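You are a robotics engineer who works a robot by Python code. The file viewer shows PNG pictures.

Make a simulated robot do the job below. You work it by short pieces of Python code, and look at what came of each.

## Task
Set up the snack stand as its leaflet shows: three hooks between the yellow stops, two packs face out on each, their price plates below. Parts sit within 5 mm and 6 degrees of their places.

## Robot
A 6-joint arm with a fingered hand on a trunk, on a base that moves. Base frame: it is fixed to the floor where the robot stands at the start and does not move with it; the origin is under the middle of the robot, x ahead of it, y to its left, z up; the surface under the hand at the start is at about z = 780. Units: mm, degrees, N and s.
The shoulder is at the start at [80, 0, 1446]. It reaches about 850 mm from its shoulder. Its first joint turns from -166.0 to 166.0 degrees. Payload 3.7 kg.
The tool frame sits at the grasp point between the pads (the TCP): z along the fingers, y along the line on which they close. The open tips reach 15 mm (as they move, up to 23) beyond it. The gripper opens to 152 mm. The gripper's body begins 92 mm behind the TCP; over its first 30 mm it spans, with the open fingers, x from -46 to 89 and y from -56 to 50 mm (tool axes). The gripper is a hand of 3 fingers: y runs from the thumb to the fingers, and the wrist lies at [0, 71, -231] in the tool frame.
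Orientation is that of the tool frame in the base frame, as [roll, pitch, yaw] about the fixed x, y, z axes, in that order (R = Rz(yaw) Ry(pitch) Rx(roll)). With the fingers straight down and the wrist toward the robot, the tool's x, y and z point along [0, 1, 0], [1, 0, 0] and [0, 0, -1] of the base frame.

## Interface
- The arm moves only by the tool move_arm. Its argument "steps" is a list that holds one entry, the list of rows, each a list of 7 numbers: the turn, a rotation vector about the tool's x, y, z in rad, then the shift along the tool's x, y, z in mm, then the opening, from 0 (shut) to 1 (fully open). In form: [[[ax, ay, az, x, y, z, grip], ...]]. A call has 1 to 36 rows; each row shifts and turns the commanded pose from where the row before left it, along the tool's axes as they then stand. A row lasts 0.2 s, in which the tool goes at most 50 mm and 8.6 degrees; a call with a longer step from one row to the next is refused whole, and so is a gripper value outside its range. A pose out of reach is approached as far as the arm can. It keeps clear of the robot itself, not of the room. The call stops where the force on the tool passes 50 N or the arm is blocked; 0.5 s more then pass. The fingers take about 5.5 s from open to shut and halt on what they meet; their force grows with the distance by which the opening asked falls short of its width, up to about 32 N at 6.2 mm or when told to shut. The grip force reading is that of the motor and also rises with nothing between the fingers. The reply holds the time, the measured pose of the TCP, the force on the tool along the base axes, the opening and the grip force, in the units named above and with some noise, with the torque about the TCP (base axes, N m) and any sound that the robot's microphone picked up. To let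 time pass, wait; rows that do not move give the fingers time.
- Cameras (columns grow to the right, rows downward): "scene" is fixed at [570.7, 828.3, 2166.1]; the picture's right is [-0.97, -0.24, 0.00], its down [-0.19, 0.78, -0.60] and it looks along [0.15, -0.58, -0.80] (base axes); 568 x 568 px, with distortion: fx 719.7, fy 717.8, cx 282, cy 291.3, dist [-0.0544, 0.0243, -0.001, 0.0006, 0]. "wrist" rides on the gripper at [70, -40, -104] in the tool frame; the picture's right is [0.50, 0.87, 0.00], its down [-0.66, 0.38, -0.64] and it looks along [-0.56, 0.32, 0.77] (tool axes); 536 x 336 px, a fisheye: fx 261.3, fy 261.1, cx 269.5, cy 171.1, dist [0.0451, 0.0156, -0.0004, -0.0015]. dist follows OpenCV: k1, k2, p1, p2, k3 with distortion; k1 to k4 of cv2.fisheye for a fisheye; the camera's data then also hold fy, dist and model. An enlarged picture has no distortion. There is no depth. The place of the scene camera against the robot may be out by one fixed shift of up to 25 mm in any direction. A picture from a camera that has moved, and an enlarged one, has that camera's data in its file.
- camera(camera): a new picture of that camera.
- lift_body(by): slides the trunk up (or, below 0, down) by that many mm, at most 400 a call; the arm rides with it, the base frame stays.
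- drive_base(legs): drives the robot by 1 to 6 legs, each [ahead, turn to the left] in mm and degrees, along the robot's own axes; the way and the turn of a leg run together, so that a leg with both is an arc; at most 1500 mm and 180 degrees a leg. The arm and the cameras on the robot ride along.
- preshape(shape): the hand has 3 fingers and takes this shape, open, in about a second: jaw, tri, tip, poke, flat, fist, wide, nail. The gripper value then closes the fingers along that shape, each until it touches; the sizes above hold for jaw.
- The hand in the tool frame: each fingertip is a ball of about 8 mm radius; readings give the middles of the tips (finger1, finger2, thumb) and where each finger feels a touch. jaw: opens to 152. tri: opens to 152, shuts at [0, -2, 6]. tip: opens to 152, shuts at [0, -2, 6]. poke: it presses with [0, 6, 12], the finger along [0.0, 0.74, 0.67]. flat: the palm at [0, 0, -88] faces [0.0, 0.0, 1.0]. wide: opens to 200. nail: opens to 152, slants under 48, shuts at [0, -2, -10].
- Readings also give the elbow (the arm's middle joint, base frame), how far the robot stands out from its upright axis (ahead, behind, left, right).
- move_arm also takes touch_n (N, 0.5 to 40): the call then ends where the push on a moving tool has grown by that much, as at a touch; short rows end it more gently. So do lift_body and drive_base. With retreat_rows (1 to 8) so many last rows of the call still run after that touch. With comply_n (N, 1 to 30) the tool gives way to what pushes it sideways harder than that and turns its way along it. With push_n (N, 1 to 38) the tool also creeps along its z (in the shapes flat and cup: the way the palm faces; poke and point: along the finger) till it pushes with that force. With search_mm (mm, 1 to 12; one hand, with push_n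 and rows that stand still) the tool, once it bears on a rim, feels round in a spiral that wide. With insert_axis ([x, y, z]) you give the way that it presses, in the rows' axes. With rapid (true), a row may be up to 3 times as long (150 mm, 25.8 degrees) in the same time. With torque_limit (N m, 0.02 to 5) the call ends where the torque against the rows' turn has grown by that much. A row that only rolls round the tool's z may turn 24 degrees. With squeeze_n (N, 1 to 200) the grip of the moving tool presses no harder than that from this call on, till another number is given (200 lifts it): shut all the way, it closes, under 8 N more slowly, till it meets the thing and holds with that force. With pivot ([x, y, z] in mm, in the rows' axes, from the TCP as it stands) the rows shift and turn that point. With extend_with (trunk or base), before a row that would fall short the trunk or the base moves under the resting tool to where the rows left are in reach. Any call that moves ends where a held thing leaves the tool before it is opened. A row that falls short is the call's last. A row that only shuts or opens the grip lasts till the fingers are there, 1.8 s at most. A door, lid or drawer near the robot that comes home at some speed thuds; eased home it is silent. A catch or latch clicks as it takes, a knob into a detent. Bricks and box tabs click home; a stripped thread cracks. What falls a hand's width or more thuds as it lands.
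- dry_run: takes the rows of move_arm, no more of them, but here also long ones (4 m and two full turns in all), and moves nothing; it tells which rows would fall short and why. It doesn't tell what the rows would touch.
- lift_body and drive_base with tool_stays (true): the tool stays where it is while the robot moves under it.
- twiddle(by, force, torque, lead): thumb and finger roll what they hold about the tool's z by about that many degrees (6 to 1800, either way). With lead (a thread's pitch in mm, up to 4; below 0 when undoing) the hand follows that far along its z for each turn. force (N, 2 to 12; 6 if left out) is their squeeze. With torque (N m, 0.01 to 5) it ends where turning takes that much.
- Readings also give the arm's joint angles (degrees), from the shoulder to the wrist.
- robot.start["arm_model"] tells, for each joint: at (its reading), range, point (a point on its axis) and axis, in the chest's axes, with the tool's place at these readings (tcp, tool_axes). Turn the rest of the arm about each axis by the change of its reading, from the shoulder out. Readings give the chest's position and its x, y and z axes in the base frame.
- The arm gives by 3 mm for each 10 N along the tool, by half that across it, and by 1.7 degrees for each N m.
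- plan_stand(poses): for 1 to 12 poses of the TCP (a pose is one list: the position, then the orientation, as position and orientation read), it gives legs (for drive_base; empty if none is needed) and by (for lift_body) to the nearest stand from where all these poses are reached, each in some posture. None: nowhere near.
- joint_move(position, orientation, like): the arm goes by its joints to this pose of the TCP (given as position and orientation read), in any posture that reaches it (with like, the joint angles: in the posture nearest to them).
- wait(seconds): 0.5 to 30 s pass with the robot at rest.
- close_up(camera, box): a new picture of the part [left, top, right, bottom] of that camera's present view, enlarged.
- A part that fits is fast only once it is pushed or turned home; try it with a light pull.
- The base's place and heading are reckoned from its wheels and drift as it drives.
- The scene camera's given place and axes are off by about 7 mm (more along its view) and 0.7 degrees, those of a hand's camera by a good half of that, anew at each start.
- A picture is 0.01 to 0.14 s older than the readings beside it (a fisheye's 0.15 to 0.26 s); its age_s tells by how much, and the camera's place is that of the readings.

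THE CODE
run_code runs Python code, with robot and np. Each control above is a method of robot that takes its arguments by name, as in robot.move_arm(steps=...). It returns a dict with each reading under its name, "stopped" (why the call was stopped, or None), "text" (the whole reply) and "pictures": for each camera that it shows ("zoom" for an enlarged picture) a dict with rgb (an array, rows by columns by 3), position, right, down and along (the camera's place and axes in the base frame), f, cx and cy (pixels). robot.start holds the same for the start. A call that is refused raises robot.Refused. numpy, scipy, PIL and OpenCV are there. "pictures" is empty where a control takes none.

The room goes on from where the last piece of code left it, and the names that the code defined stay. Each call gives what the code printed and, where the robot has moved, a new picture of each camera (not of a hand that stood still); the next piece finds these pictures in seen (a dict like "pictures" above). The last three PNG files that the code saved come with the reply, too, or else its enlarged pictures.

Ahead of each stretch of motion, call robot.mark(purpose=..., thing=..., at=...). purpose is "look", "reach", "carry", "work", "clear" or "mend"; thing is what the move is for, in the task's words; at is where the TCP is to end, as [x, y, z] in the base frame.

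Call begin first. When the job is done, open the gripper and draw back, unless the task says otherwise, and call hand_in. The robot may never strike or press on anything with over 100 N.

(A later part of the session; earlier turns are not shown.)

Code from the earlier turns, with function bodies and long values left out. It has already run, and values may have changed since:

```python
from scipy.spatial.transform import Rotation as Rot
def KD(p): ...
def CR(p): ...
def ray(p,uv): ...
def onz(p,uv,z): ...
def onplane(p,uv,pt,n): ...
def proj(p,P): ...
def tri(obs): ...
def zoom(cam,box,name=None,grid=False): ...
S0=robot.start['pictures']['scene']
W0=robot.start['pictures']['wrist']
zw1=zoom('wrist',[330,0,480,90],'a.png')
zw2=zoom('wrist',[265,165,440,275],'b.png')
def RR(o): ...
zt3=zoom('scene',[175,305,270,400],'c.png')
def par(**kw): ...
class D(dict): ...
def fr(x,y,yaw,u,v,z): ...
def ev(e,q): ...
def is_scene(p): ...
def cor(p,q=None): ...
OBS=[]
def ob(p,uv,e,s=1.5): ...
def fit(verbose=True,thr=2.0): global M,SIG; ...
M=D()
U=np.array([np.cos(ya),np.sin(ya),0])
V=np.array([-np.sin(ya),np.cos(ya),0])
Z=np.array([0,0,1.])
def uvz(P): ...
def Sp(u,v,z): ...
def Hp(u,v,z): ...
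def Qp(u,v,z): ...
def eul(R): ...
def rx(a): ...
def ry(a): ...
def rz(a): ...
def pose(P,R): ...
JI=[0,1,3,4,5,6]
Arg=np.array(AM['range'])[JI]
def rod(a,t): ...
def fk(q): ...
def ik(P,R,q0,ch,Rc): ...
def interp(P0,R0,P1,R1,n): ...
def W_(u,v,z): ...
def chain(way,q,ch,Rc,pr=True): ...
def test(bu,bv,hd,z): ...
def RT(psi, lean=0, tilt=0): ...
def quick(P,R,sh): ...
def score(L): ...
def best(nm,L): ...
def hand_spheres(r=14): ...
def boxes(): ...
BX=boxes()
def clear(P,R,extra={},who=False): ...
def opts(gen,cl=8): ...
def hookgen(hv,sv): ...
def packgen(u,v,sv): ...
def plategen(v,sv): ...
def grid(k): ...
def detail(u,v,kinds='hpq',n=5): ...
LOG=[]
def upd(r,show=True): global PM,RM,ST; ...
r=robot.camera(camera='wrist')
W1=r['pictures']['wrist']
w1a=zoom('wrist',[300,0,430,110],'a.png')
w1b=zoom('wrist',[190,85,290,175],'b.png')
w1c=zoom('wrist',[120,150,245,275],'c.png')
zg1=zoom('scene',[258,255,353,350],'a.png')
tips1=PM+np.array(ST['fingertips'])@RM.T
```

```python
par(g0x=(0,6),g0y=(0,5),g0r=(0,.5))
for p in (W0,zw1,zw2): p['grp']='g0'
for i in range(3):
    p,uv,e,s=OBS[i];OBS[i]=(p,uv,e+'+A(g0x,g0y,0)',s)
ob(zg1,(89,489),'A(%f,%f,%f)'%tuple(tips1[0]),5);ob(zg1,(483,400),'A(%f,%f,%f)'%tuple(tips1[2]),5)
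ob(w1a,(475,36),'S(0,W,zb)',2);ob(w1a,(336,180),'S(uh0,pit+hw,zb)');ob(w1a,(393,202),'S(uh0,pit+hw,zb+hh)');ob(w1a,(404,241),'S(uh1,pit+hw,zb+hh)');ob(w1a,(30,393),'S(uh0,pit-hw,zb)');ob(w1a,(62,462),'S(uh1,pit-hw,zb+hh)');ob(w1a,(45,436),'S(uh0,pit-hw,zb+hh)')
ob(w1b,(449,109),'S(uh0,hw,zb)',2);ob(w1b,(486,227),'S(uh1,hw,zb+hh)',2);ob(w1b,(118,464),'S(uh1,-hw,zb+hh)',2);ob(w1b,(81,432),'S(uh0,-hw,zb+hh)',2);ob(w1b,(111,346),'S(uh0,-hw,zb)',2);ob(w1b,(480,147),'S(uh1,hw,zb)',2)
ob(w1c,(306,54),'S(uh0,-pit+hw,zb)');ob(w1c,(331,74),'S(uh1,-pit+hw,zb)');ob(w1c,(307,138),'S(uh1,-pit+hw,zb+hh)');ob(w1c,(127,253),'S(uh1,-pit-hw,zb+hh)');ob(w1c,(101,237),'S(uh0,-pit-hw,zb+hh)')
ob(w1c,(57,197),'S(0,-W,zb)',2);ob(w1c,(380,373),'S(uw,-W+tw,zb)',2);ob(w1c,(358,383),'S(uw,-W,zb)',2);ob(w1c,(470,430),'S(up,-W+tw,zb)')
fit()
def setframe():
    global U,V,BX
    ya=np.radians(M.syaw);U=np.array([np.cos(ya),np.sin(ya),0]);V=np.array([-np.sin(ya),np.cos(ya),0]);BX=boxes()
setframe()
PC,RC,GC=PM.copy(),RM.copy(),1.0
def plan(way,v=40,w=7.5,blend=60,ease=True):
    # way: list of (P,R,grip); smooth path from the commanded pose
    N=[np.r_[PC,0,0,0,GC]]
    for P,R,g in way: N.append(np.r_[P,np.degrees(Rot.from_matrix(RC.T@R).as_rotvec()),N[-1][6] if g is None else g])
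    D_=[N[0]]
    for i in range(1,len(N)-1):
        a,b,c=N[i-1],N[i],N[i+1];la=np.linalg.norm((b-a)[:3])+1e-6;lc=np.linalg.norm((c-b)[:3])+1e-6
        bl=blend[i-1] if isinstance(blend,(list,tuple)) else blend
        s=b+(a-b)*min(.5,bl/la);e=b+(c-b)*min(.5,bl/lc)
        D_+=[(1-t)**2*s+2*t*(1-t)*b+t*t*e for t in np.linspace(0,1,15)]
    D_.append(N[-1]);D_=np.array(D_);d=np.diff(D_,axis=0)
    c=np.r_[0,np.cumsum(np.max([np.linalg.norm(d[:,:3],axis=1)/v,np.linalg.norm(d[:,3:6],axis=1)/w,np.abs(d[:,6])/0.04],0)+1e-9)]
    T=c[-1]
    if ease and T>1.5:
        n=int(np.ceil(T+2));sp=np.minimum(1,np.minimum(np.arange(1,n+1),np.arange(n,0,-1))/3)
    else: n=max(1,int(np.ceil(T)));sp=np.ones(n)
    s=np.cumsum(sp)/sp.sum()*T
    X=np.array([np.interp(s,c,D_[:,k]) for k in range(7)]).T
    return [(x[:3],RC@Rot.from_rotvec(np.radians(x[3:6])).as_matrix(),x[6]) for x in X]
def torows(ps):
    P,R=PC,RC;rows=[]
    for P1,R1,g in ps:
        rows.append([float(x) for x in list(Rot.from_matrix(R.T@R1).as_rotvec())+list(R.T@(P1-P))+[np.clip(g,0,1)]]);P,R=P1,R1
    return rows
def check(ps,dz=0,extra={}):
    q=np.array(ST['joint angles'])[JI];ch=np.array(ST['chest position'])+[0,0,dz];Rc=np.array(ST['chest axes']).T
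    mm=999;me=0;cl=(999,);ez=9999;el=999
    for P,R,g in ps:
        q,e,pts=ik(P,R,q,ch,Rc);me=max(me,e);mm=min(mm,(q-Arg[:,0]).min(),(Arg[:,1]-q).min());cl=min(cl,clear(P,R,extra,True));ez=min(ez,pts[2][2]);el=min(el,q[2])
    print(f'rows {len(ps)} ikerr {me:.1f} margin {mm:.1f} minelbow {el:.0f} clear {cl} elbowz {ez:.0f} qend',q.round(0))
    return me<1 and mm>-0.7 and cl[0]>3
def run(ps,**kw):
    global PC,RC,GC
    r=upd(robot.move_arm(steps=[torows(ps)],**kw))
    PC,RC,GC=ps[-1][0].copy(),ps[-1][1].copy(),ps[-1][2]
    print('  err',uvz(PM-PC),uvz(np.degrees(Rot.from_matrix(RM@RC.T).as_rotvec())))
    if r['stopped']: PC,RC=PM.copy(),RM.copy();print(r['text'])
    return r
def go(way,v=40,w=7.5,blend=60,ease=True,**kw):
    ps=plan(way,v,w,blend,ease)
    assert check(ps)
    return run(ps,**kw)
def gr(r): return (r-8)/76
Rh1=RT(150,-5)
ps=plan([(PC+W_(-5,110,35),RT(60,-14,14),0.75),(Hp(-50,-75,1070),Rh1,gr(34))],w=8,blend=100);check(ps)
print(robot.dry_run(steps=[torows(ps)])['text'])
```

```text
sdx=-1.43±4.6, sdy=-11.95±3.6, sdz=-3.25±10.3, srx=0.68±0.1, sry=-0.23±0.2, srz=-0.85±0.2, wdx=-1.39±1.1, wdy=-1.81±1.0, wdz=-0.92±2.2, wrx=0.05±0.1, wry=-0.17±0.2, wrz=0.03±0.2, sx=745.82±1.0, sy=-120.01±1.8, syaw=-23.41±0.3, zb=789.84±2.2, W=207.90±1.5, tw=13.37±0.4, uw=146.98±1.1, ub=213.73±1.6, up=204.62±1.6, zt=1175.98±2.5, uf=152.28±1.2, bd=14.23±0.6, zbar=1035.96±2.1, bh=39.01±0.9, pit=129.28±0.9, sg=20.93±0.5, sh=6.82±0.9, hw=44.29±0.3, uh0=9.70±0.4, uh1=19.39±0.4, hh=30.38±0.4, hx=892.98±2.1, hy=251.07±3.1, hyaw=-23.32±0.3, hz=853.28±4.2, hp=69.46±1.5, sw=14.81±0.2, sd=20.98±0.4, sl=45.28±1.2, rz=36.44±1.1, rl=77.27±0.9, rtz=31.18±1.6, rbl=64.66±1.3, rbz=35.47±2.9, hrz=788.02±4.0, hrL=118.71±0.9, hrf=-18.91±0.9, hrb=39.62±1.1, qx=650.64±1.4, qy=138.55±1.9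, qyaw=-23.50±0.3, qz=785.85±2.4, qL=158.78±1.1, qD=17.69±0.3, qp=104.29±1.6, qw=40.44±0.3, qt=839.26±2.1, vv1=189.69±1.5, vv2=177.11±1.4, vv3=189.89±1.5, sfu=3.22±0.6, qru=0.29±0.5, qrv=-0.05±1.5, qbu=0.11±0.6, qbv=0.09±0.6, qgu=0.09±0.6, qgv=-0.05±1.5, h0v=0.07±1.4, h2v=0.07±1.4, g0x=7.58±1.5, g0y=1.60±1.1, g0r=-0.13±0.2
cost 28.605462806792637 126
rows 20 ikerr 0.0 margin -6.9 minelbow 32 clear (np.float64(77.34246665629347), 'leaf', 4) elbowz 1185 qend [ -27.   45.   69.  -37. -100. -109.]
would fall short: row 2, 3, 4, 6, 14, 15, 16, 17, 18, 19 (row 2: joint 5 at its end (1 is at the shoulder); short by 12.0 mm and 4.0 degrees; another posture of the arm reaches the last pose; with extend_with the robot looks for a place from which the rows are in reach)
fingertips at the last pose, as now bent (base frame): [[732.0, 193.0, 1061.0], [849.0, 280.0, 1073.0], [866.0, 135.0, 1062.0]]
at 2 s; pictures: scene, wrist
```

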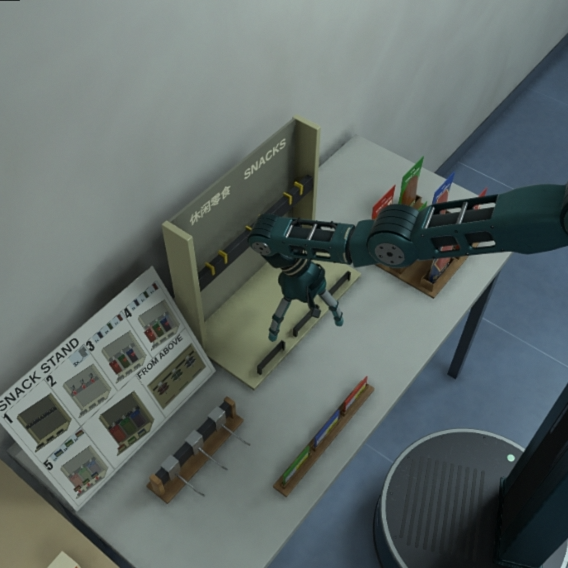

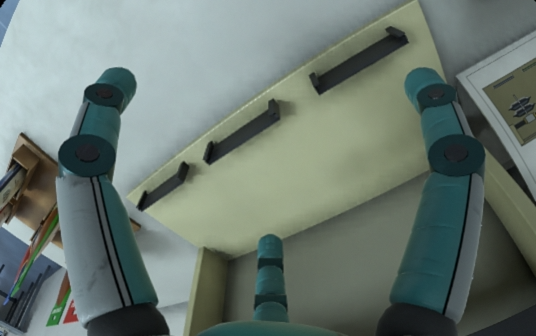

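```python
def hand_spheres(r=14):
    S=[]
    for a in (30,150,270):
        d=np.array([np.cos(np.radians(a)),np.sin(np.radians(a)),0])
        for z,rr,rad in [(8,r,9),(-45,25+.5*r,13),(-70,28+.25*r,12),(-100,31,22),(-120,28,22)]: S.append(list(d*rr+[0,0,z])+[rad])
    S+=[[0,0,-128,44],[0,12,-160,37],[0,32,-185,38],[0,52,-208,42],[0,71,-231,47],[72,-41,-108,17],[58,-33,-118,13],[44,-25,-130,14]]
    return np.array(S)
def clear(P,R,extra={},who=False,g=.1):
    H=hand_spheres(8+76*g);c=uvz(P+H[:,:3]@R.T);o=(999,None)
    for k,(a,b) in {**BX,**extra}.items():
        d=np.linalg.norm(np.maximum(np.maximum(a-c,c-b),0),axis=1)-H[:,3]
        if d.min()<o[0]:o=(round(float(d.min()),1),k,int(d.argmin()))
    return o if who else o[0]
def arm(): return np.array(ST['joint angles'])[JI],np.array(ST['chest position']),np.array(ST['chest axes']).T
def check(ps,dz=0,extra={}):
    q,ch,Rc=arm();ch=ch+[0,0,dz]
    mm=999;me=0;cl=(999,);ez=9999;el=999
    for P,R,g in ps:
        q,e,pts=ik(P,R,q,ch,Rc);me=max(me,e);mm=min(mm,(q-Arg[:,0]).min(),(Arg[:,1]-q).min());cl=min(cl,clear(P,R,extra,True,g));ez=min(ez,pts[2][2]);el=min(el,q[2])
    print(f'rows {len(ps)} ikerr {me:.1f} margin {mm:.1f} minelbow {el:.0f} clear {cl} elbowz {ez:.0f} qend',q.round(0))
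    return me<1 and mm>-0.7 and cl[0]>3
def jway(P,R,g,n=6):
    q,ch,Rc=arm();q0,_,_=ik(PC,RC,q,ch,Rc);q=q0
    for Pi,Ri in interp(PC,RC,P,R,20): q,e,_=ik(Pi,Ri,q,ch,Rc)
    o=[]
    for s in np.arange(1,n)/n:
        p,r,_,_=fk(q0+(q-q0)*s);o.append((Rc@p+ch,Rot.from_matrix(Rc@r).as_matrix(),GC+(g-GC)*s))
    return o+[(P,R,g)]
ps=plan(jway(Hp(-42,-73,1070),Rh1,gr(30)),w=8,blend=100);ok=check(ps)
print(np.array([uvz(p[0]) for p in ps[::3]]).round(0))
t=robot.dry_run(steps=[torows(ps)])['text'];print(t)
if ok and 'would fall short' not in t:
    robot.mark(purpose='reach',thing='first hook',at=list(Hp(-40,-73,824)));run(ps)
```

```text
rows 20 ikerr 0.0 margin -0.5 minelbow 27 clear (-0.4, 'leaf', 5) elbowz 1234 qend [ -26.   46.   66.  -37.  -99. -109.]
[[ 723.  250.  924.]
 [ 738.  304.  939.]
 [ 742.  362.  961.]
 [ 734.  413.  986.]
 [ 718.  455. 1012.]
 [ 698.  488. 1040.]
 [ 680.  510. 1067.]]
every row is in reach
fingertips at the last pose, as now bent (base frame): [[740.0, 192.0, 1061.0], [857.0, 279.0, 1072.0], [874.0, 134.0, 1061.0]]
at 2 s; pictures: scene, wrist
```

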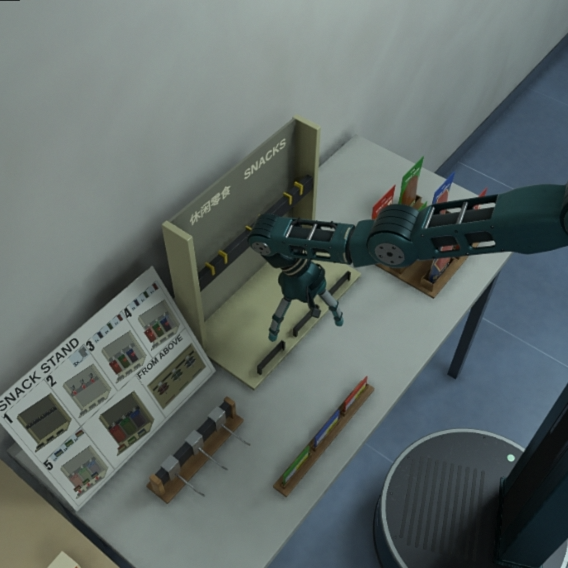

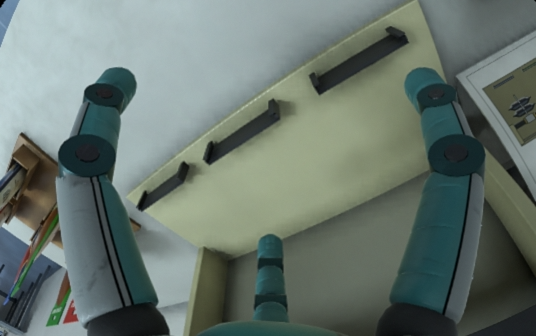

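```python
lf=uvz(tri([(cor(zt3),(244,392)),(cor(W1),(457,76))])[0]);print(lf,uvz(onz(cor(S0),(77,511),782)))
_b=boxes
def boxes():
    B=_b();B['leaf']=([lf[0]-5,lf[1]-5,780],[1031,824,1020]);return B
BX=boxes()
if check(ps):
    robot.mark(purpose='reach',thing='first hook',at=list(Hp(-40,-73,824)));run(ps)
```

```text
[830.26 410.61 783.91] [831.86 826.82 782.  ]
rows 20 ikerr 0.0 margin -0.5 minelbow 27 clear (16.6, 'leaf', 5) elbowz 1234 qend [ -26.   46.   66.  -37.  -99. -109.]
stopped: None | t 6.6 uvz [ 675.59  512.26 1070.5 ] F [ 0.45 -0.02  0.3 ] T [-0.01 -0.    0.01] w 43.6 gf 0.0
  tips [[25.4, 13.8, 6.0], [-25.3, 14.1, 5.4], [-0.5, -29.4, 6.1]] q [-26.5, 46.4, 0.0, 66.2, -36.5, -98.9, -108.7] chest [222.8, 1.1, 1446.3] {"joints allow a turn about the tool's z of": [60.0, -60.0]}
  err [-2.26  0.15  0.5 ] [ 0.06 -0.04  0.1 ]
at 7 s; pictures: scene, wrist
```

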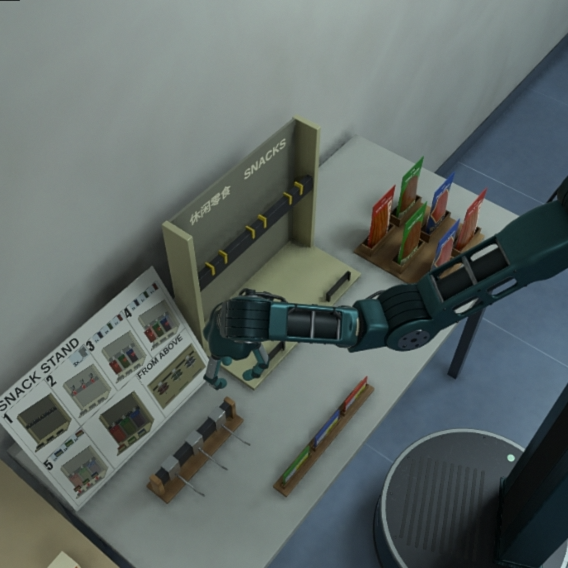

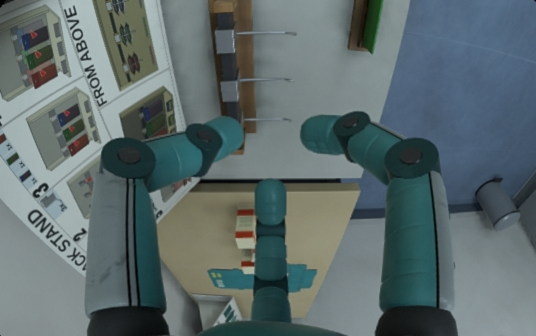

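```python
def settle(t=0.5):
    return upd(robot.wait(seconds=t))
r=settle();print(r['robot x, y, heading'],r['chest axes'],LOG[-2]['robot x, y, heading'],LOG[-2]['chest axes'])
W2=robot.camera(camera='wrist')['pictures']['wrist'];P2_,R2_=PM.copy(),RM.copy();tips2=PM+np.array(ST['fingertips'])@RM.T
print(W2['position'],seen['wrist']['position'],W2['age_s'])
w2a=zoom('wrist',[200,0,310,110],'a.png');w2b=zoom('wrist',[290,80,460,250],'b.png');zg2=zoom('scene',[190,300,285,395],'c.png')
print(proj(cor(zg2),tips2))
```

```text
stopped: None | t 7.1 uvz [ 675.76  512.11 1070.6 ] F [-0.67  0.04  0.2 ] T [-0.    0.03 -0.01] w 43.7 gf 0.0
  tips [[25.7, 15.7, 5.7], [-26.4, 15.2, 5.8], [0.4, -30.4, 5.9]] q [-26.4, 46.4, 0.0, 66.2, -36.5, -99.0, -108.6] chest [222.9, 1.1, 1446.3] {'mean force': [-0.02, -0.05, 0.38]}
[219.4, 1.1, 0.5] [[1.0, 0.0043, 0.0], [-0.0043, 1.0, -0.0001], [0.0, 0.0001, 1.0]] [219.4, 1.1, 0.5] [[1.0, 0.0043, 0.0], [-0.0043, 1.0, -0.0001], [0.0, 0.0001, 1.0]]
[ 787.7  117.4 1167.8] [ 787.7  117.6 1167.9] 0.203
[[351.3  459.37]
 [185.4  506.63]
 [221.31 364.33]]
at 7 s; pictures: scene, wrist, a.png, b.png, c.png
```

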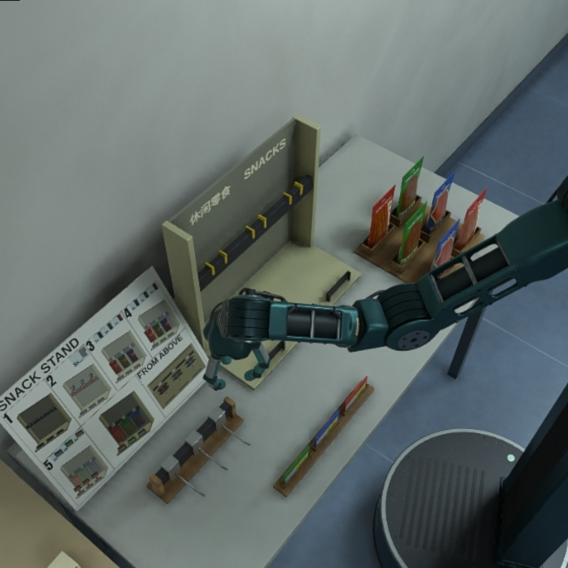

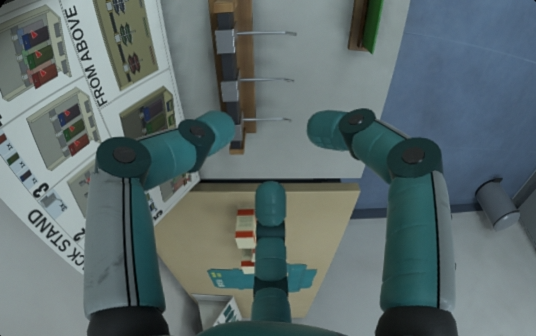

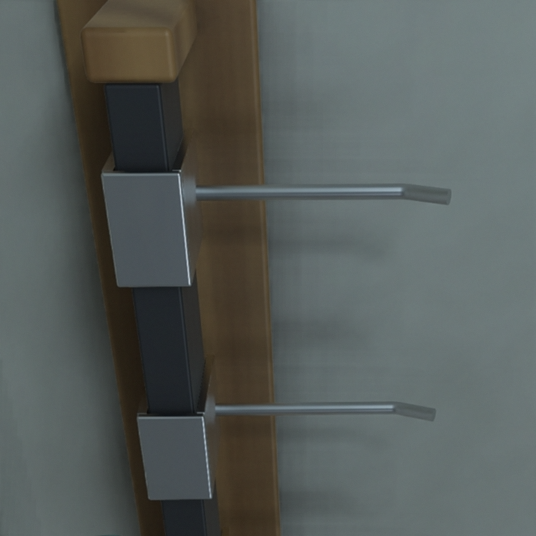

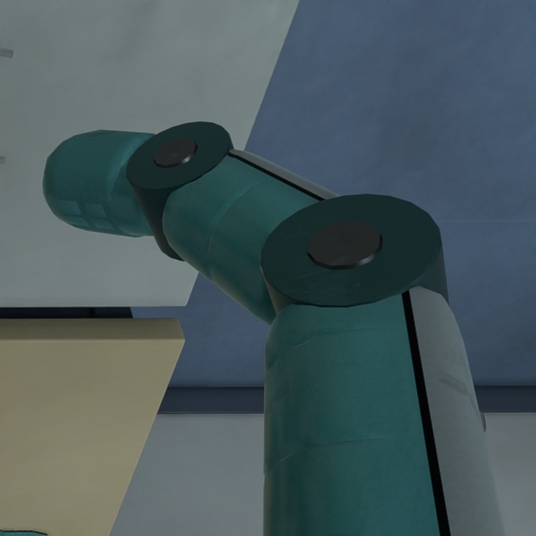

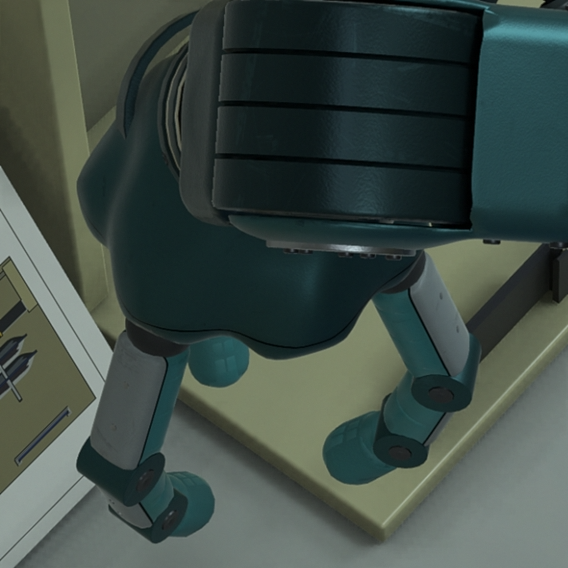

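```python
zk1=zoom('scene',[348,180,443,275],'a.png');zk2=zoom('scene',[390,205,485,300],'b.png');zk3=zoom('scene',[395,150,490,245],'c.png')
```

```text
at 7 s; pictures: a.png, b.png, c.png
```

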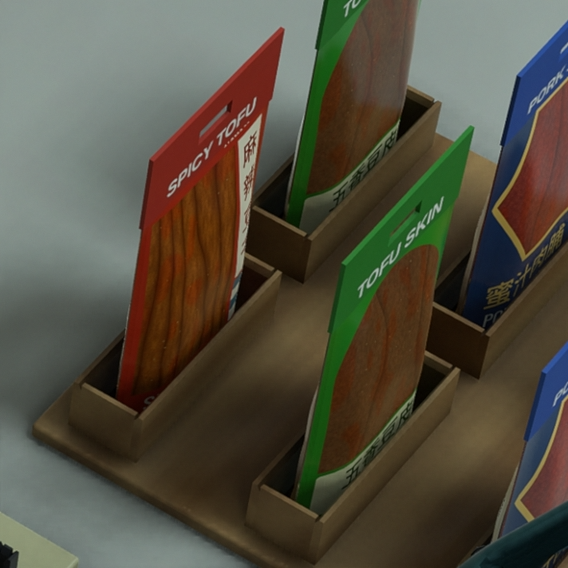

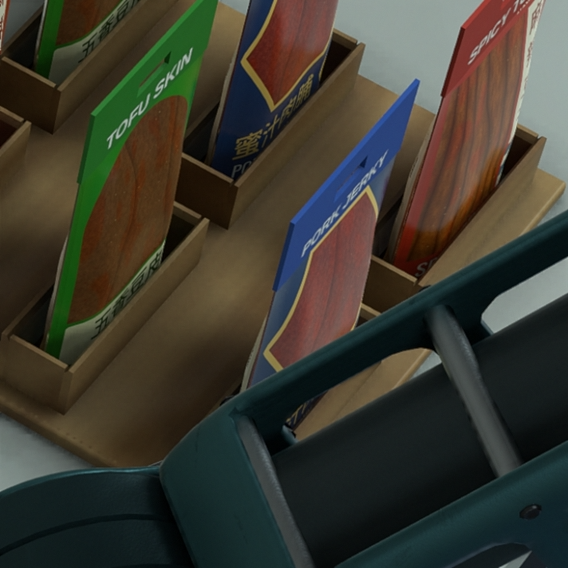

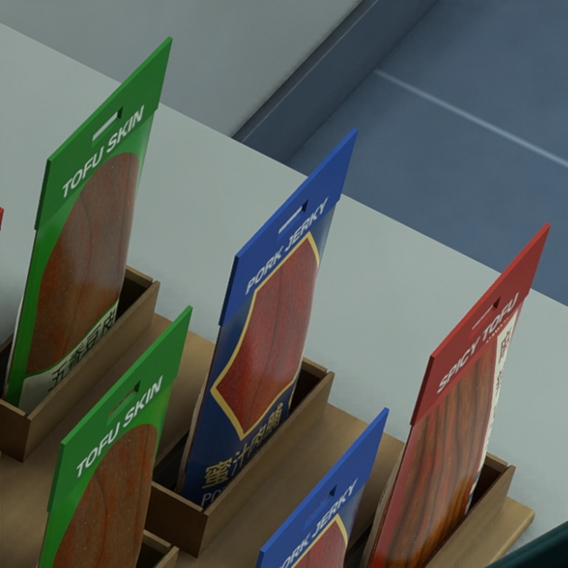

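```python
par(g1x=(-3,3),g1y=(-1,2),g1r=(0,.2))
for p in (W1,w1a,w1b,w1c): p['grp']='g1'
for i,(p,uv,e,s) in enumerate(OBS):
    if p is zg1: OBS[i]=(p,uv,e+'+A(g1x,g1y,0)',s)
for uv,t in zip([(354,452),(186,500),(220,358)],tips2): ob(zg2,uv,'A(%f,%f,%f)'%tuple(t),4)
for uv,e in [((181,173),'H(0,-hp+h2v-sw,hz)'),((101,174),'H(sd,-hp+h2v-sw,hz)'),((191,286),'H(0,-hp+h2v+sw,hz)'),((116,287),'H(sd,-hp+h2v+sw,hz)'),((195,193),'H(0,-hp+h2v,hz-rz)'),((402,191),'H(-rbl,-hp+h2v,hz-rbz)'),((450,197),'H(-rl,-hp+h2v,hz-rtz)'),
 ((205,416),'H(0,-sw,hz)'),((137,416),'H(sd,-sw,hz)'),((212,499),'H(0,sw,hz)'),((147,499),'H(sd,sw,hz)'),((215,410),'H(0,0,hz-rz)'),((394,408),'H(-rbl,0,hz-rbz)'),((435,415),'H(-rl,0,hz-rtz)')]: ob(w2a,uv,e)
ob(W2,(293,120),'H(-rl,hp+h0v,hz-rtz)',1);ob(W2,(256.5,132),'H(hrf,hrL,hrz)',1);ob(W2,(348,49),'Q(qD,qL,qz)',1)
# pack rack
k0=W_(668,-203,0)
par(kx=k0[0],ky=k0[1],kyaw=(-23.4,.2),kz=(786,2),kpu=90,kpv=66,kbu=16,kbv=52,kbh=35,kt=955,kw=(48,.3),khd=40,ksw=13,ks0=10,ks1=18)
for p,uv,e in [(zk1,(136,461),'K(kpu-kbu,kpv+kbv,kz)'),(zk1,(138,416),'K(kpu-kbu,kpv+kbv,kz+kbh)'),(zk1,(72,386),'K(kpu+kbu,kpv+kbv,kz+kbh)'),(zk1,(282,271),'K(kpu-kbu,kpv-kbv,kz+kbh)'),(zk1,(313,565),'K(-kbu,kpv+kbv,kz)'),(zk1,(321,523),'K(-kbu,kpv+kbv,kz+kbh)'),(zk1,(251,485),'K(kbu,kpv+kbv,kz+kbh)'),(zk1,(461,370),'K(-kbu,kpv-kbv,kz+kbh)'),
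 (zk1,(304,283),'K(kpu-kbu,-kpv+kbv,kz)'),(zk1,(310,238),'K(kpu-kbu,-kpv+kbv,kz+kbh)'),(zk1,(442,103),'K(kpu-kbu,-kpv-kbv,kz+kbh)'),(zk1,(478,379),'K(-kbu,-kpv+kbv,kz)'),(zk3,(335,373),'K(-kbu,-kpv-kbv,kz+kbh)'),(zk3,(517,467),'K(-kpu-kbu,-kpv-kbv,kz+kbh)')]: ob(p,uv,e,2)
PKS={'r1':('kpu','kpv'),'g1':('0','kpv'),'b1':('-kpu','kpv'),'g2':('kpu','-kpv'),'b2':('0','-kpv'),'r2':('-kpu','-kpv')}
def pk(n,du,dv,dz): return f'K({PKS[n][0]}+k{n}u+({du})+k{n}a*({dv})/57.3,{PKS[n][1]}+k{n}v+({dv}),kt+({dz}))'
for n in PKS: par(**{f'k{n}u':(0,1.5),f'k{n}v':(0,1.5),f'k{n}a':(0,1)})
for n,p,a,b in [('r1',zk1,(150,158),(282,28)),('g1',zk1,(343,262),(472,126)),('b1',zk2,(293,221),(418,79)),('g2',zk3,(49,160),(170,38)),('b2',zk3,(237,255),(356,130)),('r2',zk3,(433,355),(548,224))]:
    ob(p,a,pk(n,0,'kw',0));ob(p,b,pk(n,0,'-kw',0))
ob(zk1,(141,229),pk('r1',0,'kw','-khd'),2);ob(zk1,(329,332),pk('g1',0,'kw','-khd'),2);ob(zk2,(275,290),pk('b1',0,'kw','-khd'),2)
ob(zk1,(201,130),pk('r1',-1.5,'ksw','-ks0'),2);ob(zk1,(232,100),pk('r1',-1.5,'-ksw','-ks0'),2);ob(zk1,(199,144),pk('r1',-1.5,'ksw','-ks1'),2);ob(zk1,(231,113),pk('r1',-1.5,'-ksw','-ks1'),2)
fit();setframe()
T=lambda X:R2_.T@(X-P2_)
e1=np.array([.866,.5,0]);n1=np.array([.5,-.866,0])
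for o in (9,10,11):
    for uv in [(344,243),(174,151)]:
        X=T(onplane(cor(w2b),uv,P2_+R2_@n1*o,R2_@n1));print('wrist',o,round(X@e1,1),round(X[2],1))
    for uv in [(442,395),(400,455)]:
        X=T(onplane(cor(zg2),uv,P2_-R2_@n1*o,R2_@n1));print('scene',o,round(X@e1,1),round(X[2],1))
print(proj(cor(w2b),tips2[0]),w2b['f'])
```

```text
sdx=-0.45±2.8, sdy=-8.62±2.8, sdz=-10.74±6.8, srx=0.80±0.1, sry=-0.26±0.1, srz=-0.87±0.1, wdx=-1.41±0.8, wdy=-1.67±1.0, wdz=0.67±1.3, wrx=-0.01±0.1, wry=-0.11±0.1, wrz=0.01±0.2, sx=745.62±1.3, sy=-121.93±1.5, syaw=-23.35±0.2, zb=787.31±1.5, W=209.39±1.0, tw=13.34±0.4, uw=147.81±0.8, ub=214.93±1.2, up=206.09±1.2, zt=1175.43±1.8, uf=153.10±0.9, bd=14.33±0.6, zbar=1034.71±1.5, bh=39.19±0.9, pit=130.17±0.6, sg=21.09±0.5, sh=6.83±0.9, hw=44.60±0.2, uh0=9.72±0.4, uh1=19.48±0.4, hh=30.49±0.3, hx=893.41±0.8, hy=251.67±0.8, hyaw=-23.25±0.2, hz=850.19±1.7, hp=69.92±1.5, sw=14.89±0.1, sd=21.62±0.3, sl=45.15±1.1, rz=36.00±0.8, rl=78.07±0.5, rtz=31.00±0.8, rbl=63.93±0.5, rbz=37.11±1.0, hrz=784.67±2.3, hrL=119.39±0.7, hrf=-18.84±0.7, hrb=40.09±1.0, qx=649.64±1.1, qy=138.57±1.0, qyaw=-23.46±0.2, qz=783.44±1.8, qL=159.75±0.8, qD=17.80±0.3, qp=104.96±1.5, qw=40.70±0.3, qt=837.02±1.5, vv1=191.10±1.1, vv2=178.41±1.1, vv3=191.28±1.1, sfu=3.24±0.7, qru=0.31±0.5, qrv=0.00±1.5, qbu=0.09±0.5, qbv=0.17±0.6, qgu=0.05±0.6, qgv=0.01±1.5, h0v=0.02±1.4, h2v=0.02±1.4, g0x=4.94±1.9, g0y=1.51±1.5, g0r=-0.21±0.2, g1x=-1.34±1.4, g1y=0.06±1.2, g1r=0.00±0.1, kx=535.19±2.5, ky=-455.52±3.1, kyaw=-23.49±0.2, kz=785.66±2.0, kpu=90.35±0.5, kpv=66.21±0.4, kbu=17.18±0.4, kbv=54.53±0.5, kbh=26.82±0.9, kt=952.99±2.2, kw=47.75±0.2, khd=40.49±0.8, ksw=11.32±0.5, ks0=11.99±1.0, ks1=19.64±1.0, kr1u=-0.06±0.6, kr1v=-0.03±0.8, kr1a=0.27±0.5, kg1u=0.13±0.5, kg1v=-0.31±0.8, kg1a=0.18±0.4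, kb1u=0.20±0.7, kb1v=-0.64±0.8, kb1a=-0.02±0.4, kg2u=-0.08±0.7, kg2v=0.61±0.9, kg2a=-0.05±0.5, kb2u=0.07±0.6, kb2v=0.28±0.8, kb2a=0.21±0.5, kr2u=0.35±0.7, kr2v=-0.04±0.9, kr2a=-0.07±0.5
  res 147 K(kpu-kbu,kpv+kbv,kz+kbh) [138. 416.] [2.3  4.32]
  res 148 K(kpu+kbu,kpv+kbv,kz+kbh) [ 72. 386.] [ 1.15 -3.96]
cost 48.487566693263496 179
wrist 9 57.9 -39.7
wrist 9 46.2 -5.8
scene 9 57.2 -43.4
scene 9 45.9 -10.0
wrist 10 57.7 -40.7
wrist 10 46.1 -7.4
scene 10 57.3 -44.8
scene 10 46.1 -11.5
wrist 11 57.4 -41.7
wrist 11 46.0 -8.9
scene 11 57.4 -46.2
scene 11 46.2 -12.9
[ 93.27 198.49] 655.4
at 7 s; pictures: none, as the robot has not moved
```

```python
def finger(r):
    k1=np.array([np.interp(r,[13,30,84],[48,57.5,70]),np.interp(r,[13,30,84],[-37,-41,-48])]);k2=np.array([np.interp(r,[13,30,84],[30.5,46,82]),np.interp(r,[13,30,84],[-6,-8,-15])])
    return np.array([r,6.]),k2,k1,np.array([33,-88.])
def hand_spheres(r=14):
    S=[];t,k2,k1,b=finger(r)
    for a in (30,150,270):
        d=np.array([np.cos(np.radians(a)),np.sin(np.radians(a)),0])
        for (rr,z),rad in [(t,9),(k2,11),((k1+k2)/2,9.5),(k1,12),((k1+b)/2,10),((31,-105),22),((28,-122),22)]: S.append(list(d*rr+[0,0,z])+[rad])
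    S+=[[0,0,-128,44],[0,12,-160,37],[0,32,-185,38],[0,52,-208,42],[0,71,-231,50],[72,-41,-108,17],[58,-33,-118,13],[44,-25,-130,14]]
    return np.array(S)
SH=np.array(ST['chest position'])+np.array(ST['chest axes']).T@[79.9,0,0]
for z in (1250,1280,1310):
    sh=SH.copy();sh[2]=z
    for hv,sv,ls in((-70,-130,(0,-10)),(0,0,(-10,-20,-30)),(70,130,(-30,-40))):
        for l in ls:
            R=RT(150,l,4)
            print(z,hv,l,[np.round(quick(P,R,sh)) for P in (Hp(-54,hv,820),Sp(96,sv,1007),Sp(85,sv,1060))],clear(Sp(96,sv-3,1007),R,who=True))
```

```text
1250 -70 0 [array([ 568.,   92., -100.]), array([ 475.,   99., -162.]), array([ 466.,  107., -164.])] (28.1, 'R', 17)
1250 -70 -10 [array([ 537.,   90., -101.]), array([ 480.,  101., -158.]), array([ 470.,  109., -159.])] (21.6, 'R', 19)
1250 0 -10 [array([590.,  82., -89.]), array([ 477.,  103., -148.]), array([ 468.,  111., -150.])] (57.7, 'back', 17)
1250 0 -20 [array([561.,  81., -91.]), array([ 475.,  103., -144.]), array([ 465.,  111., -144.])] (57.2, 'back', 17)
1250 0 -30 [array([537.,  76., -91.]), array([ 476.,  101., -140.]), array([ 465.,  109., -138.])] (56.8, 'back', 17)
1250 70 -30 [array([588.,  66., -80.]), array([ 488.,   98., -129.]), array([ 477.,  107., -129.])] (56.8, 'back', 17)
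1250 70 -40 [array([569.,  62., -81.]), array([ 484.,   95., -126.]), array([ 471.,  103., -124.])] (56.3, 'back', 17)
1280 -70 0 [array([580.,  87., -96.]), array([ 477.,   95., -161.]), array([ 464.,  104., -163.])] (28.1, 'R', 17)
1280 -70 -10 [array([549.,  86., -98.]), array([ 481.,   97., -158.]), array([ 469.,  105., -159.])] (21.6, 'R', 19)
1280 0 -10 [array([601.,  75., -83.]), array([ 479.,   99., -147.]), array([ 466.,  107., -149.])] (57.7, 'back', 17)
1280 0 -20 [array([572.,  75., -88.]), array([ 477.,   99., -143.]), array([ 463.,  107., -144.])] (57.2, 'back', 17)
1280 0 -30 [array([550.,  71., -88.]), array([ 479.,   97., -140.]), array([ 465.,  106., -139.])] (56.8, 'back', 17)
1280 70 -30 [array([600.,  58., -75.]), array([ 491.,   94., -129.]), array([ 476.,  103., -129.])] (56.8, 'back', 17)
1280 70 -40 [array([582.,  55., -78.]), array([ 488.,   91., -126.]), array([ 471.,  100., -125.])] (56.3, 'back', 17)
1310 -70 0 [array([592.,  81., -90.]), array([ 481.,   91., -160.]), array([ 465.,  100., -162.])] (28.1, 'R', 17)
1310 -70 -10 [array([562.,  80., -94.]), array([ 485.,   92., -157.]), array([ 469.,  102., -158.])] (21.6, 'R', 19)
1310 0 -10 [array([613.,  65., -75.]), array([ 483.,   95., -146.]), array([ 467.,  104., -148.])] (57.7, 'back', 17)
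1310 0 -20 [array([585.,  69., -84.]), array([ 481.,   94., -143.]), array([ 464.,  104., -144.])] (57.2, 'back', 17)
1310 0 -30 [array([564.,  65., -85.]), array([ 484.,   92., -141.]), array([ 466.,  102., -140.])] (56.8, 'back', 17)
1310 70 -30 [array([613.,  48., -66.]), array([ 495.,   90., -129.]), array([ 478.,   99., -129.])] (56.8, 'back', 17)
1310 70 -40 [array([596.,  47., -73.]), array([ 493.,   86., -127.]), array([ 474.,   96., -126.])] (56.3, 'back', 17)
at 7 s; pictures: none, as the robot has not moved
```

```python
def lift(by,**kw):
    global PC
    r=upd(robot.lift_body(by=by,**kw))
    if not kw.get('tool_stays'): PC=PC+Z*by
    if r['stopped']: print(r['text'])
    return r
def look():
    r=settle();p=robot.camera(camera='wrist')['pictures']['wrist'];print('  off',uvz(PM-PC),uvz(np.degrees(Rot.from_matrix(RM@RC.T).as_rotvec())));return p
def zat(cam,P,size,name,base=None):
    p=base or robot.camera(camera=cam)['pictures'][cam];c=proj(cor(p),P);h,w=p['rgb'].shape[:2]
    x=np.clip(c[0]-size/2,0,w-size);y=np.clip(c[1]-size/2,0,h-size)
    return zoom(cam,[x,y,x+size,y+size],name)
PC=PM.copy()
robot.mark(purpose='reach',thing='first hook',at=list(Hp(-54,-73,820)))
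lift(-186);W3=look();P3_,R3_=PM.copy(),RM.copy()
w3a=zat('wrist',Hp(-28,-70,830),170,'a.png');w3b=zat('wrist',Hp(5,-70,830),90,'b.png');w3c=zat('wrist',Hp(-28,30,830),130,'c.png')
```

```text
stopped: None | t 9.8 uvz [676.43 511.64 886.4 ] F [-0.1  -0.26 -0.6 ] T [ 0.   -0.01  0.  ] w 43.7 gf 0.0
  tips [[25.7, 15.7, 5.7], [-26.4, 15.2, 5.8], [0.4, -30.4, 5.9]] q [-26.5, 46.4, 0.0, 66.2, -36.5, -99.0, -108.6] chest [223.0, 3.0, 1259.9] {}
stopped: None | t 10.3 uvz [676.89 511.08 884.2 ] F [ 0.2  -0.46 -1.3 ] T [ 0.03 -0.03 -0.02] w 43.7 gf 0.1
  tips [[25.7, 15.7, 5.7], [-26.4, 15.2, 5.8], [0.4, -30.4, 5.9]] q [-26.5, 46.4, 0.0, 66.2, -36.5, -98.9, -108.5] chest [223.2, 3.0, 1259.9] {'mean force': [-0.07, -0.15, 0.11]}
  off [ 0.57 -0.3  -0.4 ] [ 0.16  0.13 -0.08]
at 10 s; pictures: scene, wrist, a.png, b.png, c.png
```

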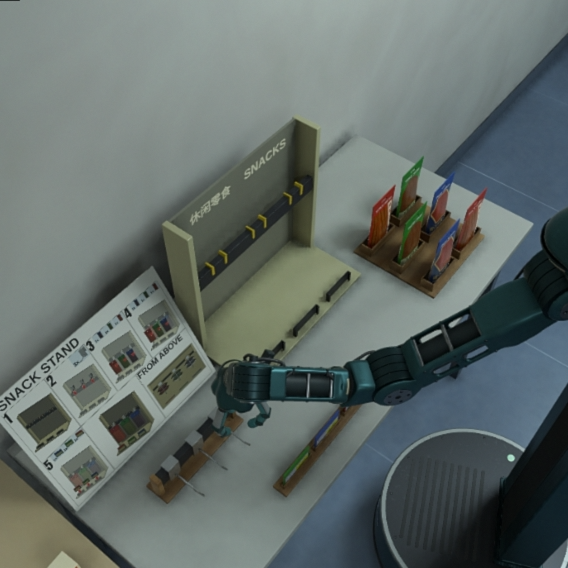

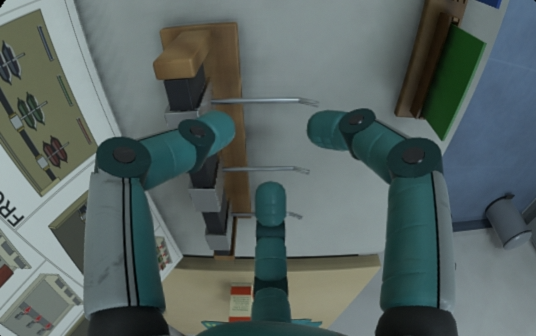

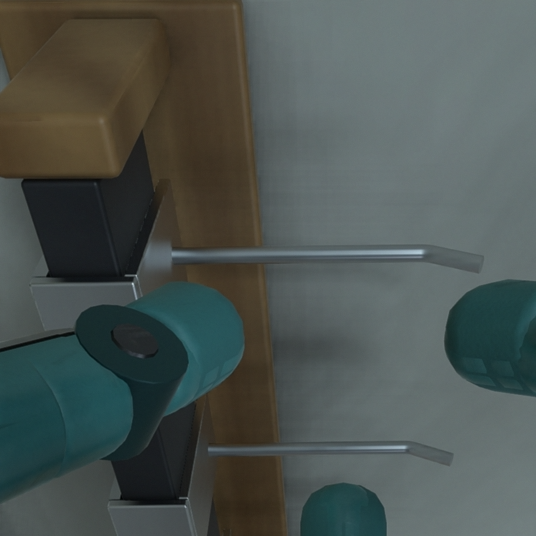

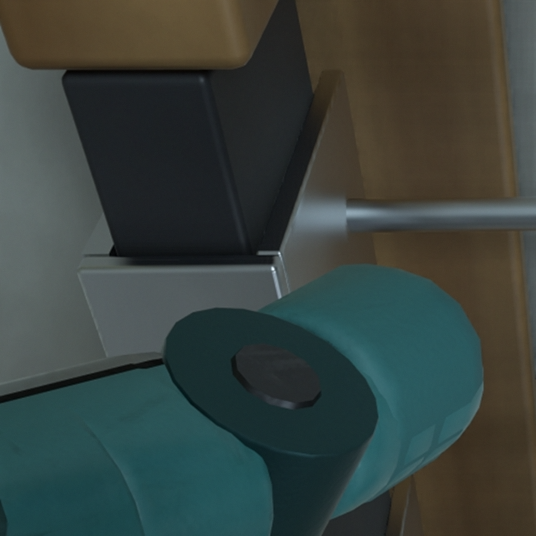

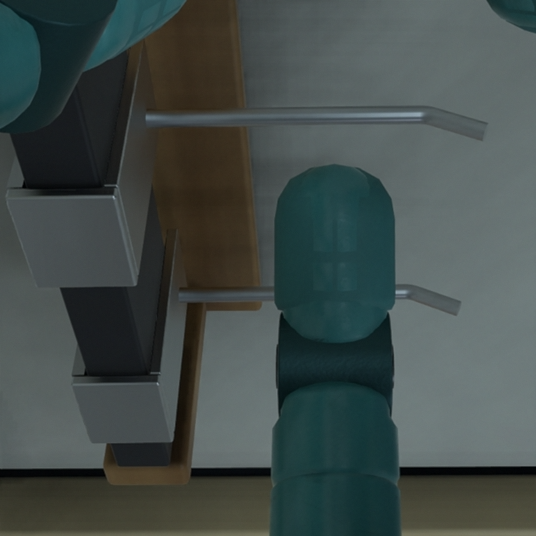

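```python
for p,uv,e in [(w3a,(172,256),'H(0,-hp+h2v,hz-rz)'),(w3a,(426,253),'H(-rbl,-hp+h2v,hz-rbz)'),(w3a,(482,264),'H(-rl,-hp+h2v,hz-rtz)'),(w3b,(283,266),'H(0,-hp+h2v-sw,hz)'),(w3b,(77,268),'H(sd,-hp+h2v-sw,hz)'),(w3b,(103,359),'H(sd,-hp+h2v+sw,hz)'),(w3b,(344,70),'H(0,-hp+h2v-sw,hz-sl)'),
 (w3c,(146,119),'H(0,0,hz-rz)'),(w3c,(426,114),'H(-rbl,0,hz-rbz)'),(w3c,(486,131),'H(-rl,0,hz-rtz)'),(w3c,(119,195),'H(0,-sw,hz)'),(w3c,(5,196),'H(sd,-sw,hz)'),(w3c,(139,287),'H(0,sw,hz)'),(w3c,(35,288),'H(sd,sw,hz)'),
 (w3c,(179,295),'H(0,hp+h0v,hz-rz)'),(w3c,(409,292),'H(-rbl,hp+h0v,hz-rbz)'),(w3c,(459,309),'H(-rl,hp+h0v,hz-rtz)'),(w3c,(159,382),'H(0,hp+h0v-sw,hz)'),(w3c,(72,383),'H(sd,hp+h0v-sw,hz)'),(w3c,(172,443),'H(0,hp+h0v+sw,hz)'),(w3c,(90,444),'H(sd,hp+h0v+sw,hz)')]: ob(p,uv,e,2)
fit();setframe()
print(uvz(onplane(cor(w3b),(103,214),Hp(0,-M.hp+M.h2v-M.sw,0),V))-uvz(Hp(0,-M.hp+M.h2v,M.hz)))
for uv in [(258,252),(109,253),(322,71)]: print(uvz(onplane(cor(w3b),uv,Hp(0,-M.hp+M.h2v-M.sw,0),V))-uvz(Hp(0,-M.hp+M.h2v,M.hz)))
X=Hp(-20,-70,M.hz-M.rz);print('rod d',31*((X-w3b['position'])@w3b['along'])/w3b['f'])
tips3=PM+np.array(ST['fingertips'])@RM.T;print(proj(cor(w3a),tips3),proj(cor(w3c),tips3))
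```

```text
sdx=-0.11±2.8, sdy=-10.43±2.7, sdz=-17.51±4.9, srx=0.75±0.1, sry=-0.25±0.1, srz=-0.85±0.1, wdx=-1.46±0.7, wdy=-1.21±0.9, wdz=0.02±1.0, wrx=0.05±0.1, wry=-0.07±0.1, wrz=-0.04±0.1, sx=744.96±1.2, sy=-122.33±1.4, syaw=-23.37±0.2, zb=786.97±1.4, W=210.20±0.8, tw=13.48±0.4, uw=148.45±0.7, ub=215.85±1.0, up=206.86±1.1, zt=1176.98±1.3, uf=153.76±0.8, bd=14.38±0.6, zbar=1035.60±1.3, bh=39.38±0.9, pit=130.68±0.5, sg=21.17±0.5, sh=6.85±0.9, hw=44.77±0.2, uh0=9.79±0.4, uh1=19.58±0.4, hh=30.66±0.3, hx=893.87±0.7, hy=252.10±0.8, hyaw=-23.33±0.2, hz=848.99±1.2, hp=70.30±1.4, sw=14.81±0.1, sd=21.92±0.2, sl=47.40±0.7, rz=36.41±0.4, rl=78.30±0.3, rtz=31.85±0.4, rbl=64.46±0.3, rbz=37.62±0.5, hrz=783.06±2.0, hrL=120.04±0.6, hrf=-19.03±0.7, hrb=40.15±1.0, qx=648.71±0.9, qy=138.96±1.0, qyaw=-23.48±0.2, qz=782.65±1.7, qL=160.39±0.7, qD=17.90±0.3, qp=105.40±1.5, qw=40.89±0.2, qt=836.85±1.4, vv1=191.82±1.0, vv2=179.09±0.9, vv3=192.02±1.0, sfu=3.24±0.7, qru=0.24±0.5, qrv=0.09±1.5, qbu=-0.01±0.5, qbv=0.25±0.6, qgu=-0.04±0.6, qgv=0.10±1.5, h0v=-0.07±1.4, h2v=-0.07±1.4, g0x=3.44±1.7, g0y=1.02±1.4, g0r=-0.24±0.2, g1x=-1.88±1.3, g1y=-0.16±1.1, g1r=-0.07±0.1, kx=533.61±2.2, ky=-456.65±2.9, kyaw=-23.50±0.2, kz=785.78±2.0, kpu=90.68±0.5, kpv=66.42±0.4, kbu=17.26±0.4, kbv=54.71±0.4, kbh=26.95±0.9, kt=953.90±2.1, kw=47.84±0.2, khd=40.73±0.8, ksw=11.35±0.5, ks0=12.04±1.0, ks1=19.74±1.0, kr1u=-0.05±0.6, kr1v=0.01±0.8, kr1a=0.29±0.5, kg1u=0.16±0.5, kg1v=-0.31±0.8, kg1a=0.20±0.4, kb1u=0.23±0.7, kb1v=-0.68±0.8, kb1a=-0.00±0.4, kg2u=-0.12±0.7, kg2v=0.67±0.9, kg2a=-0.03±0.5, kb2u=0.06±0.6, kb2v=0.30±0.8, kb2a=0.23±0.5, kr2u=0.35±0.7, kr2v=-0.06±0.9, kr2a=-0.06±0.5
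  res 86 H(0,0+sw,hz-sl) [323. 213.] [3.47 2.19]
  res 93 H(0,-hp+h2v+sw,hz-sl) [248. 279.] [4.02 1.32]
  res 147 K(kpu-kbu,kpv+kbv,kz+kbh) [138. 416.] [2.37 4.33]
  res 148 K(kpu+kbu,kpv+kbv,kz+kbh) [ 72. 386.] [ 1.17 -4.01]
  res 182 H(0,-hp+h2v-sw,hz) [283. 266.] [-6.76 -1.59]
  res 184 H(sd,-hp+h2v+sw,hz) [103. 359.] [ 45.78 114.24]
  res 185 H(0,-hp+h2v-sw,hz-sl) [344.  70.] [2.54 3.6 ]
cost 220.03959389775002 200
[ 22.08 -14.81 -10.89]
[  2.54 -14.81  -2.56]
[ 18.99 -14.81  -2.45]
[  3.44 -14.81 -48.22]
rod d 4.212724516886297
[[499.68 350.84]
 [347.34 529.51]
 [199.83 344.67]] [[552.92 -19.95]
 [340.15 229.58]
 [134.14 -28.57]]
at 10 s; pictures: none, as the robot has not moved
```

```python
OBS.pop(184);fit(False,5);setframe()
for a,b in [((116,177),(174,82)),((105,118),(168,27))]:
    X,e=tri([(cor(w3a),a),(cor(w2a),b)]);print(uvz(X-Hp(0,0,0)),e)
F2=np.array([-.866,.5,0]);F1=np.array([.866,.5,0]);TH=np.array([0,-1.,0])
RODT=F2*3.3+[0,0,6]
def hookpose(v,R,g=54.5): return Hp(-g,v,M.hz-M.rz-(M.rbz-M.rz)*g/M.rbl)-R@RODT
Rh1=RT(150,-6,3);Pg=hookpose(-M.hp+M.h2v,Rh1)
h0=uvz(Hp(0,0,0))
EXH={'post':(h0+[-1,-118,780],h0+[23,-104,858]),'bar':(h0+[3,-118,780],h0+[19,118,847]),'sad':(h0+[-1,-85,800],h0+[22,-55,849])}
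for r_ in (14,20): print({k:clear(Pg,Rh1,{k:EXH[k]},True,gr(r_)) for k in EXH})
print(uvz(Pg),uvz(PC))
```

```text
cost 65.2898184665505 199
[  -0.22 -106.02  846.31] [0.2, 0.2]
[  -0.7  -117.76  847.99] [0.4, 0.4]
{'post': (1.7, 'post', 17), 'bar': (6.8, 'bar', 17), 'sad': (8.9, 'table', 0)}
{'post': (-1.3, 'post', 17), 'bar': (4.8, 'bar', 17), 'sad': (8.3, 'table', 0)}
[665.65 511.91 817.18] [676.  511.8 884.6]
at 10 s; pictures: none, as the robot has not moved
```

```python
PC=PM.copy()
go([(Pg+Z*35,Rh1,gr(22)),(Pg,Rh1,gr(20))],v=20,blend=20)
W4=look();w4a=zoom('wrist',[170,70,370,270],'a.png')
print(proj(cor(w4a),[Hp(0,-M.hp+M.h2v,M.hz-M.rz),Hp(-M.rbl,-M.hp+M.h2v,M.hz-M.rbz),Hp(-M.rl,-M.hp+M.h2v,M.hz-M.rtz)]))
zg4=zat('scene',PM,95,'b.png')
```

```text
rows 7 ikerr 0.0 margin 16.7 minelbow 63 clear (8.3, 'table', 0) elbowz 1021 qend [ -28.   40.   63.  -38.  -90. -101.]
stopped: None | t 12.1 uvz [665.39 512.66 818.3 ] F [ 0.2  0.3 -0.4] T [-0.01 -0.04  0.  ] w 25.5 gf 0.1
  tips [[16.9, 10.1, 5.8], [-17.9, 9.9, 5.9], [-0.2, -21.3, 6.4]] q [-28.2, 40.0, 0.0, 63.4, -38.1, -90.3, -100.4] chest [223.3, 3.1, 1259.9] {"joints allow a turn about the tool's z of": [50.0, -60.0]}
  err [-0.27  0.75  1.12] [-0.12  0.19 -0.24]
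stopped: None | t 12.6 uvz [665.68 512.24 818.2 ] F [-0.71  0.13  0.1 ] T [-0.02 -0.01 -0.02] w 25.5 gf 0.0
  tips [[16.9, 10.1, 5.8], [-17.9, 9.9, 5.9], [-0.2, -21.3, 6.4]] q [-28.2, 39.9, 0.0, 63.5, -38.1, -90.2, -100.5] chest [223.3, 3.1, 1259.9] {'mean force': [0.01, 0.31, 0.18]}
  off [0.02 0.33 1.02] [-0.03  0.14 -0.04]
[[ 22.64 247.39]
 [314.55 253.09]
 [380.04 274.29]]
at 13 s; pictures: scene, wrist, a.png, b.png
```

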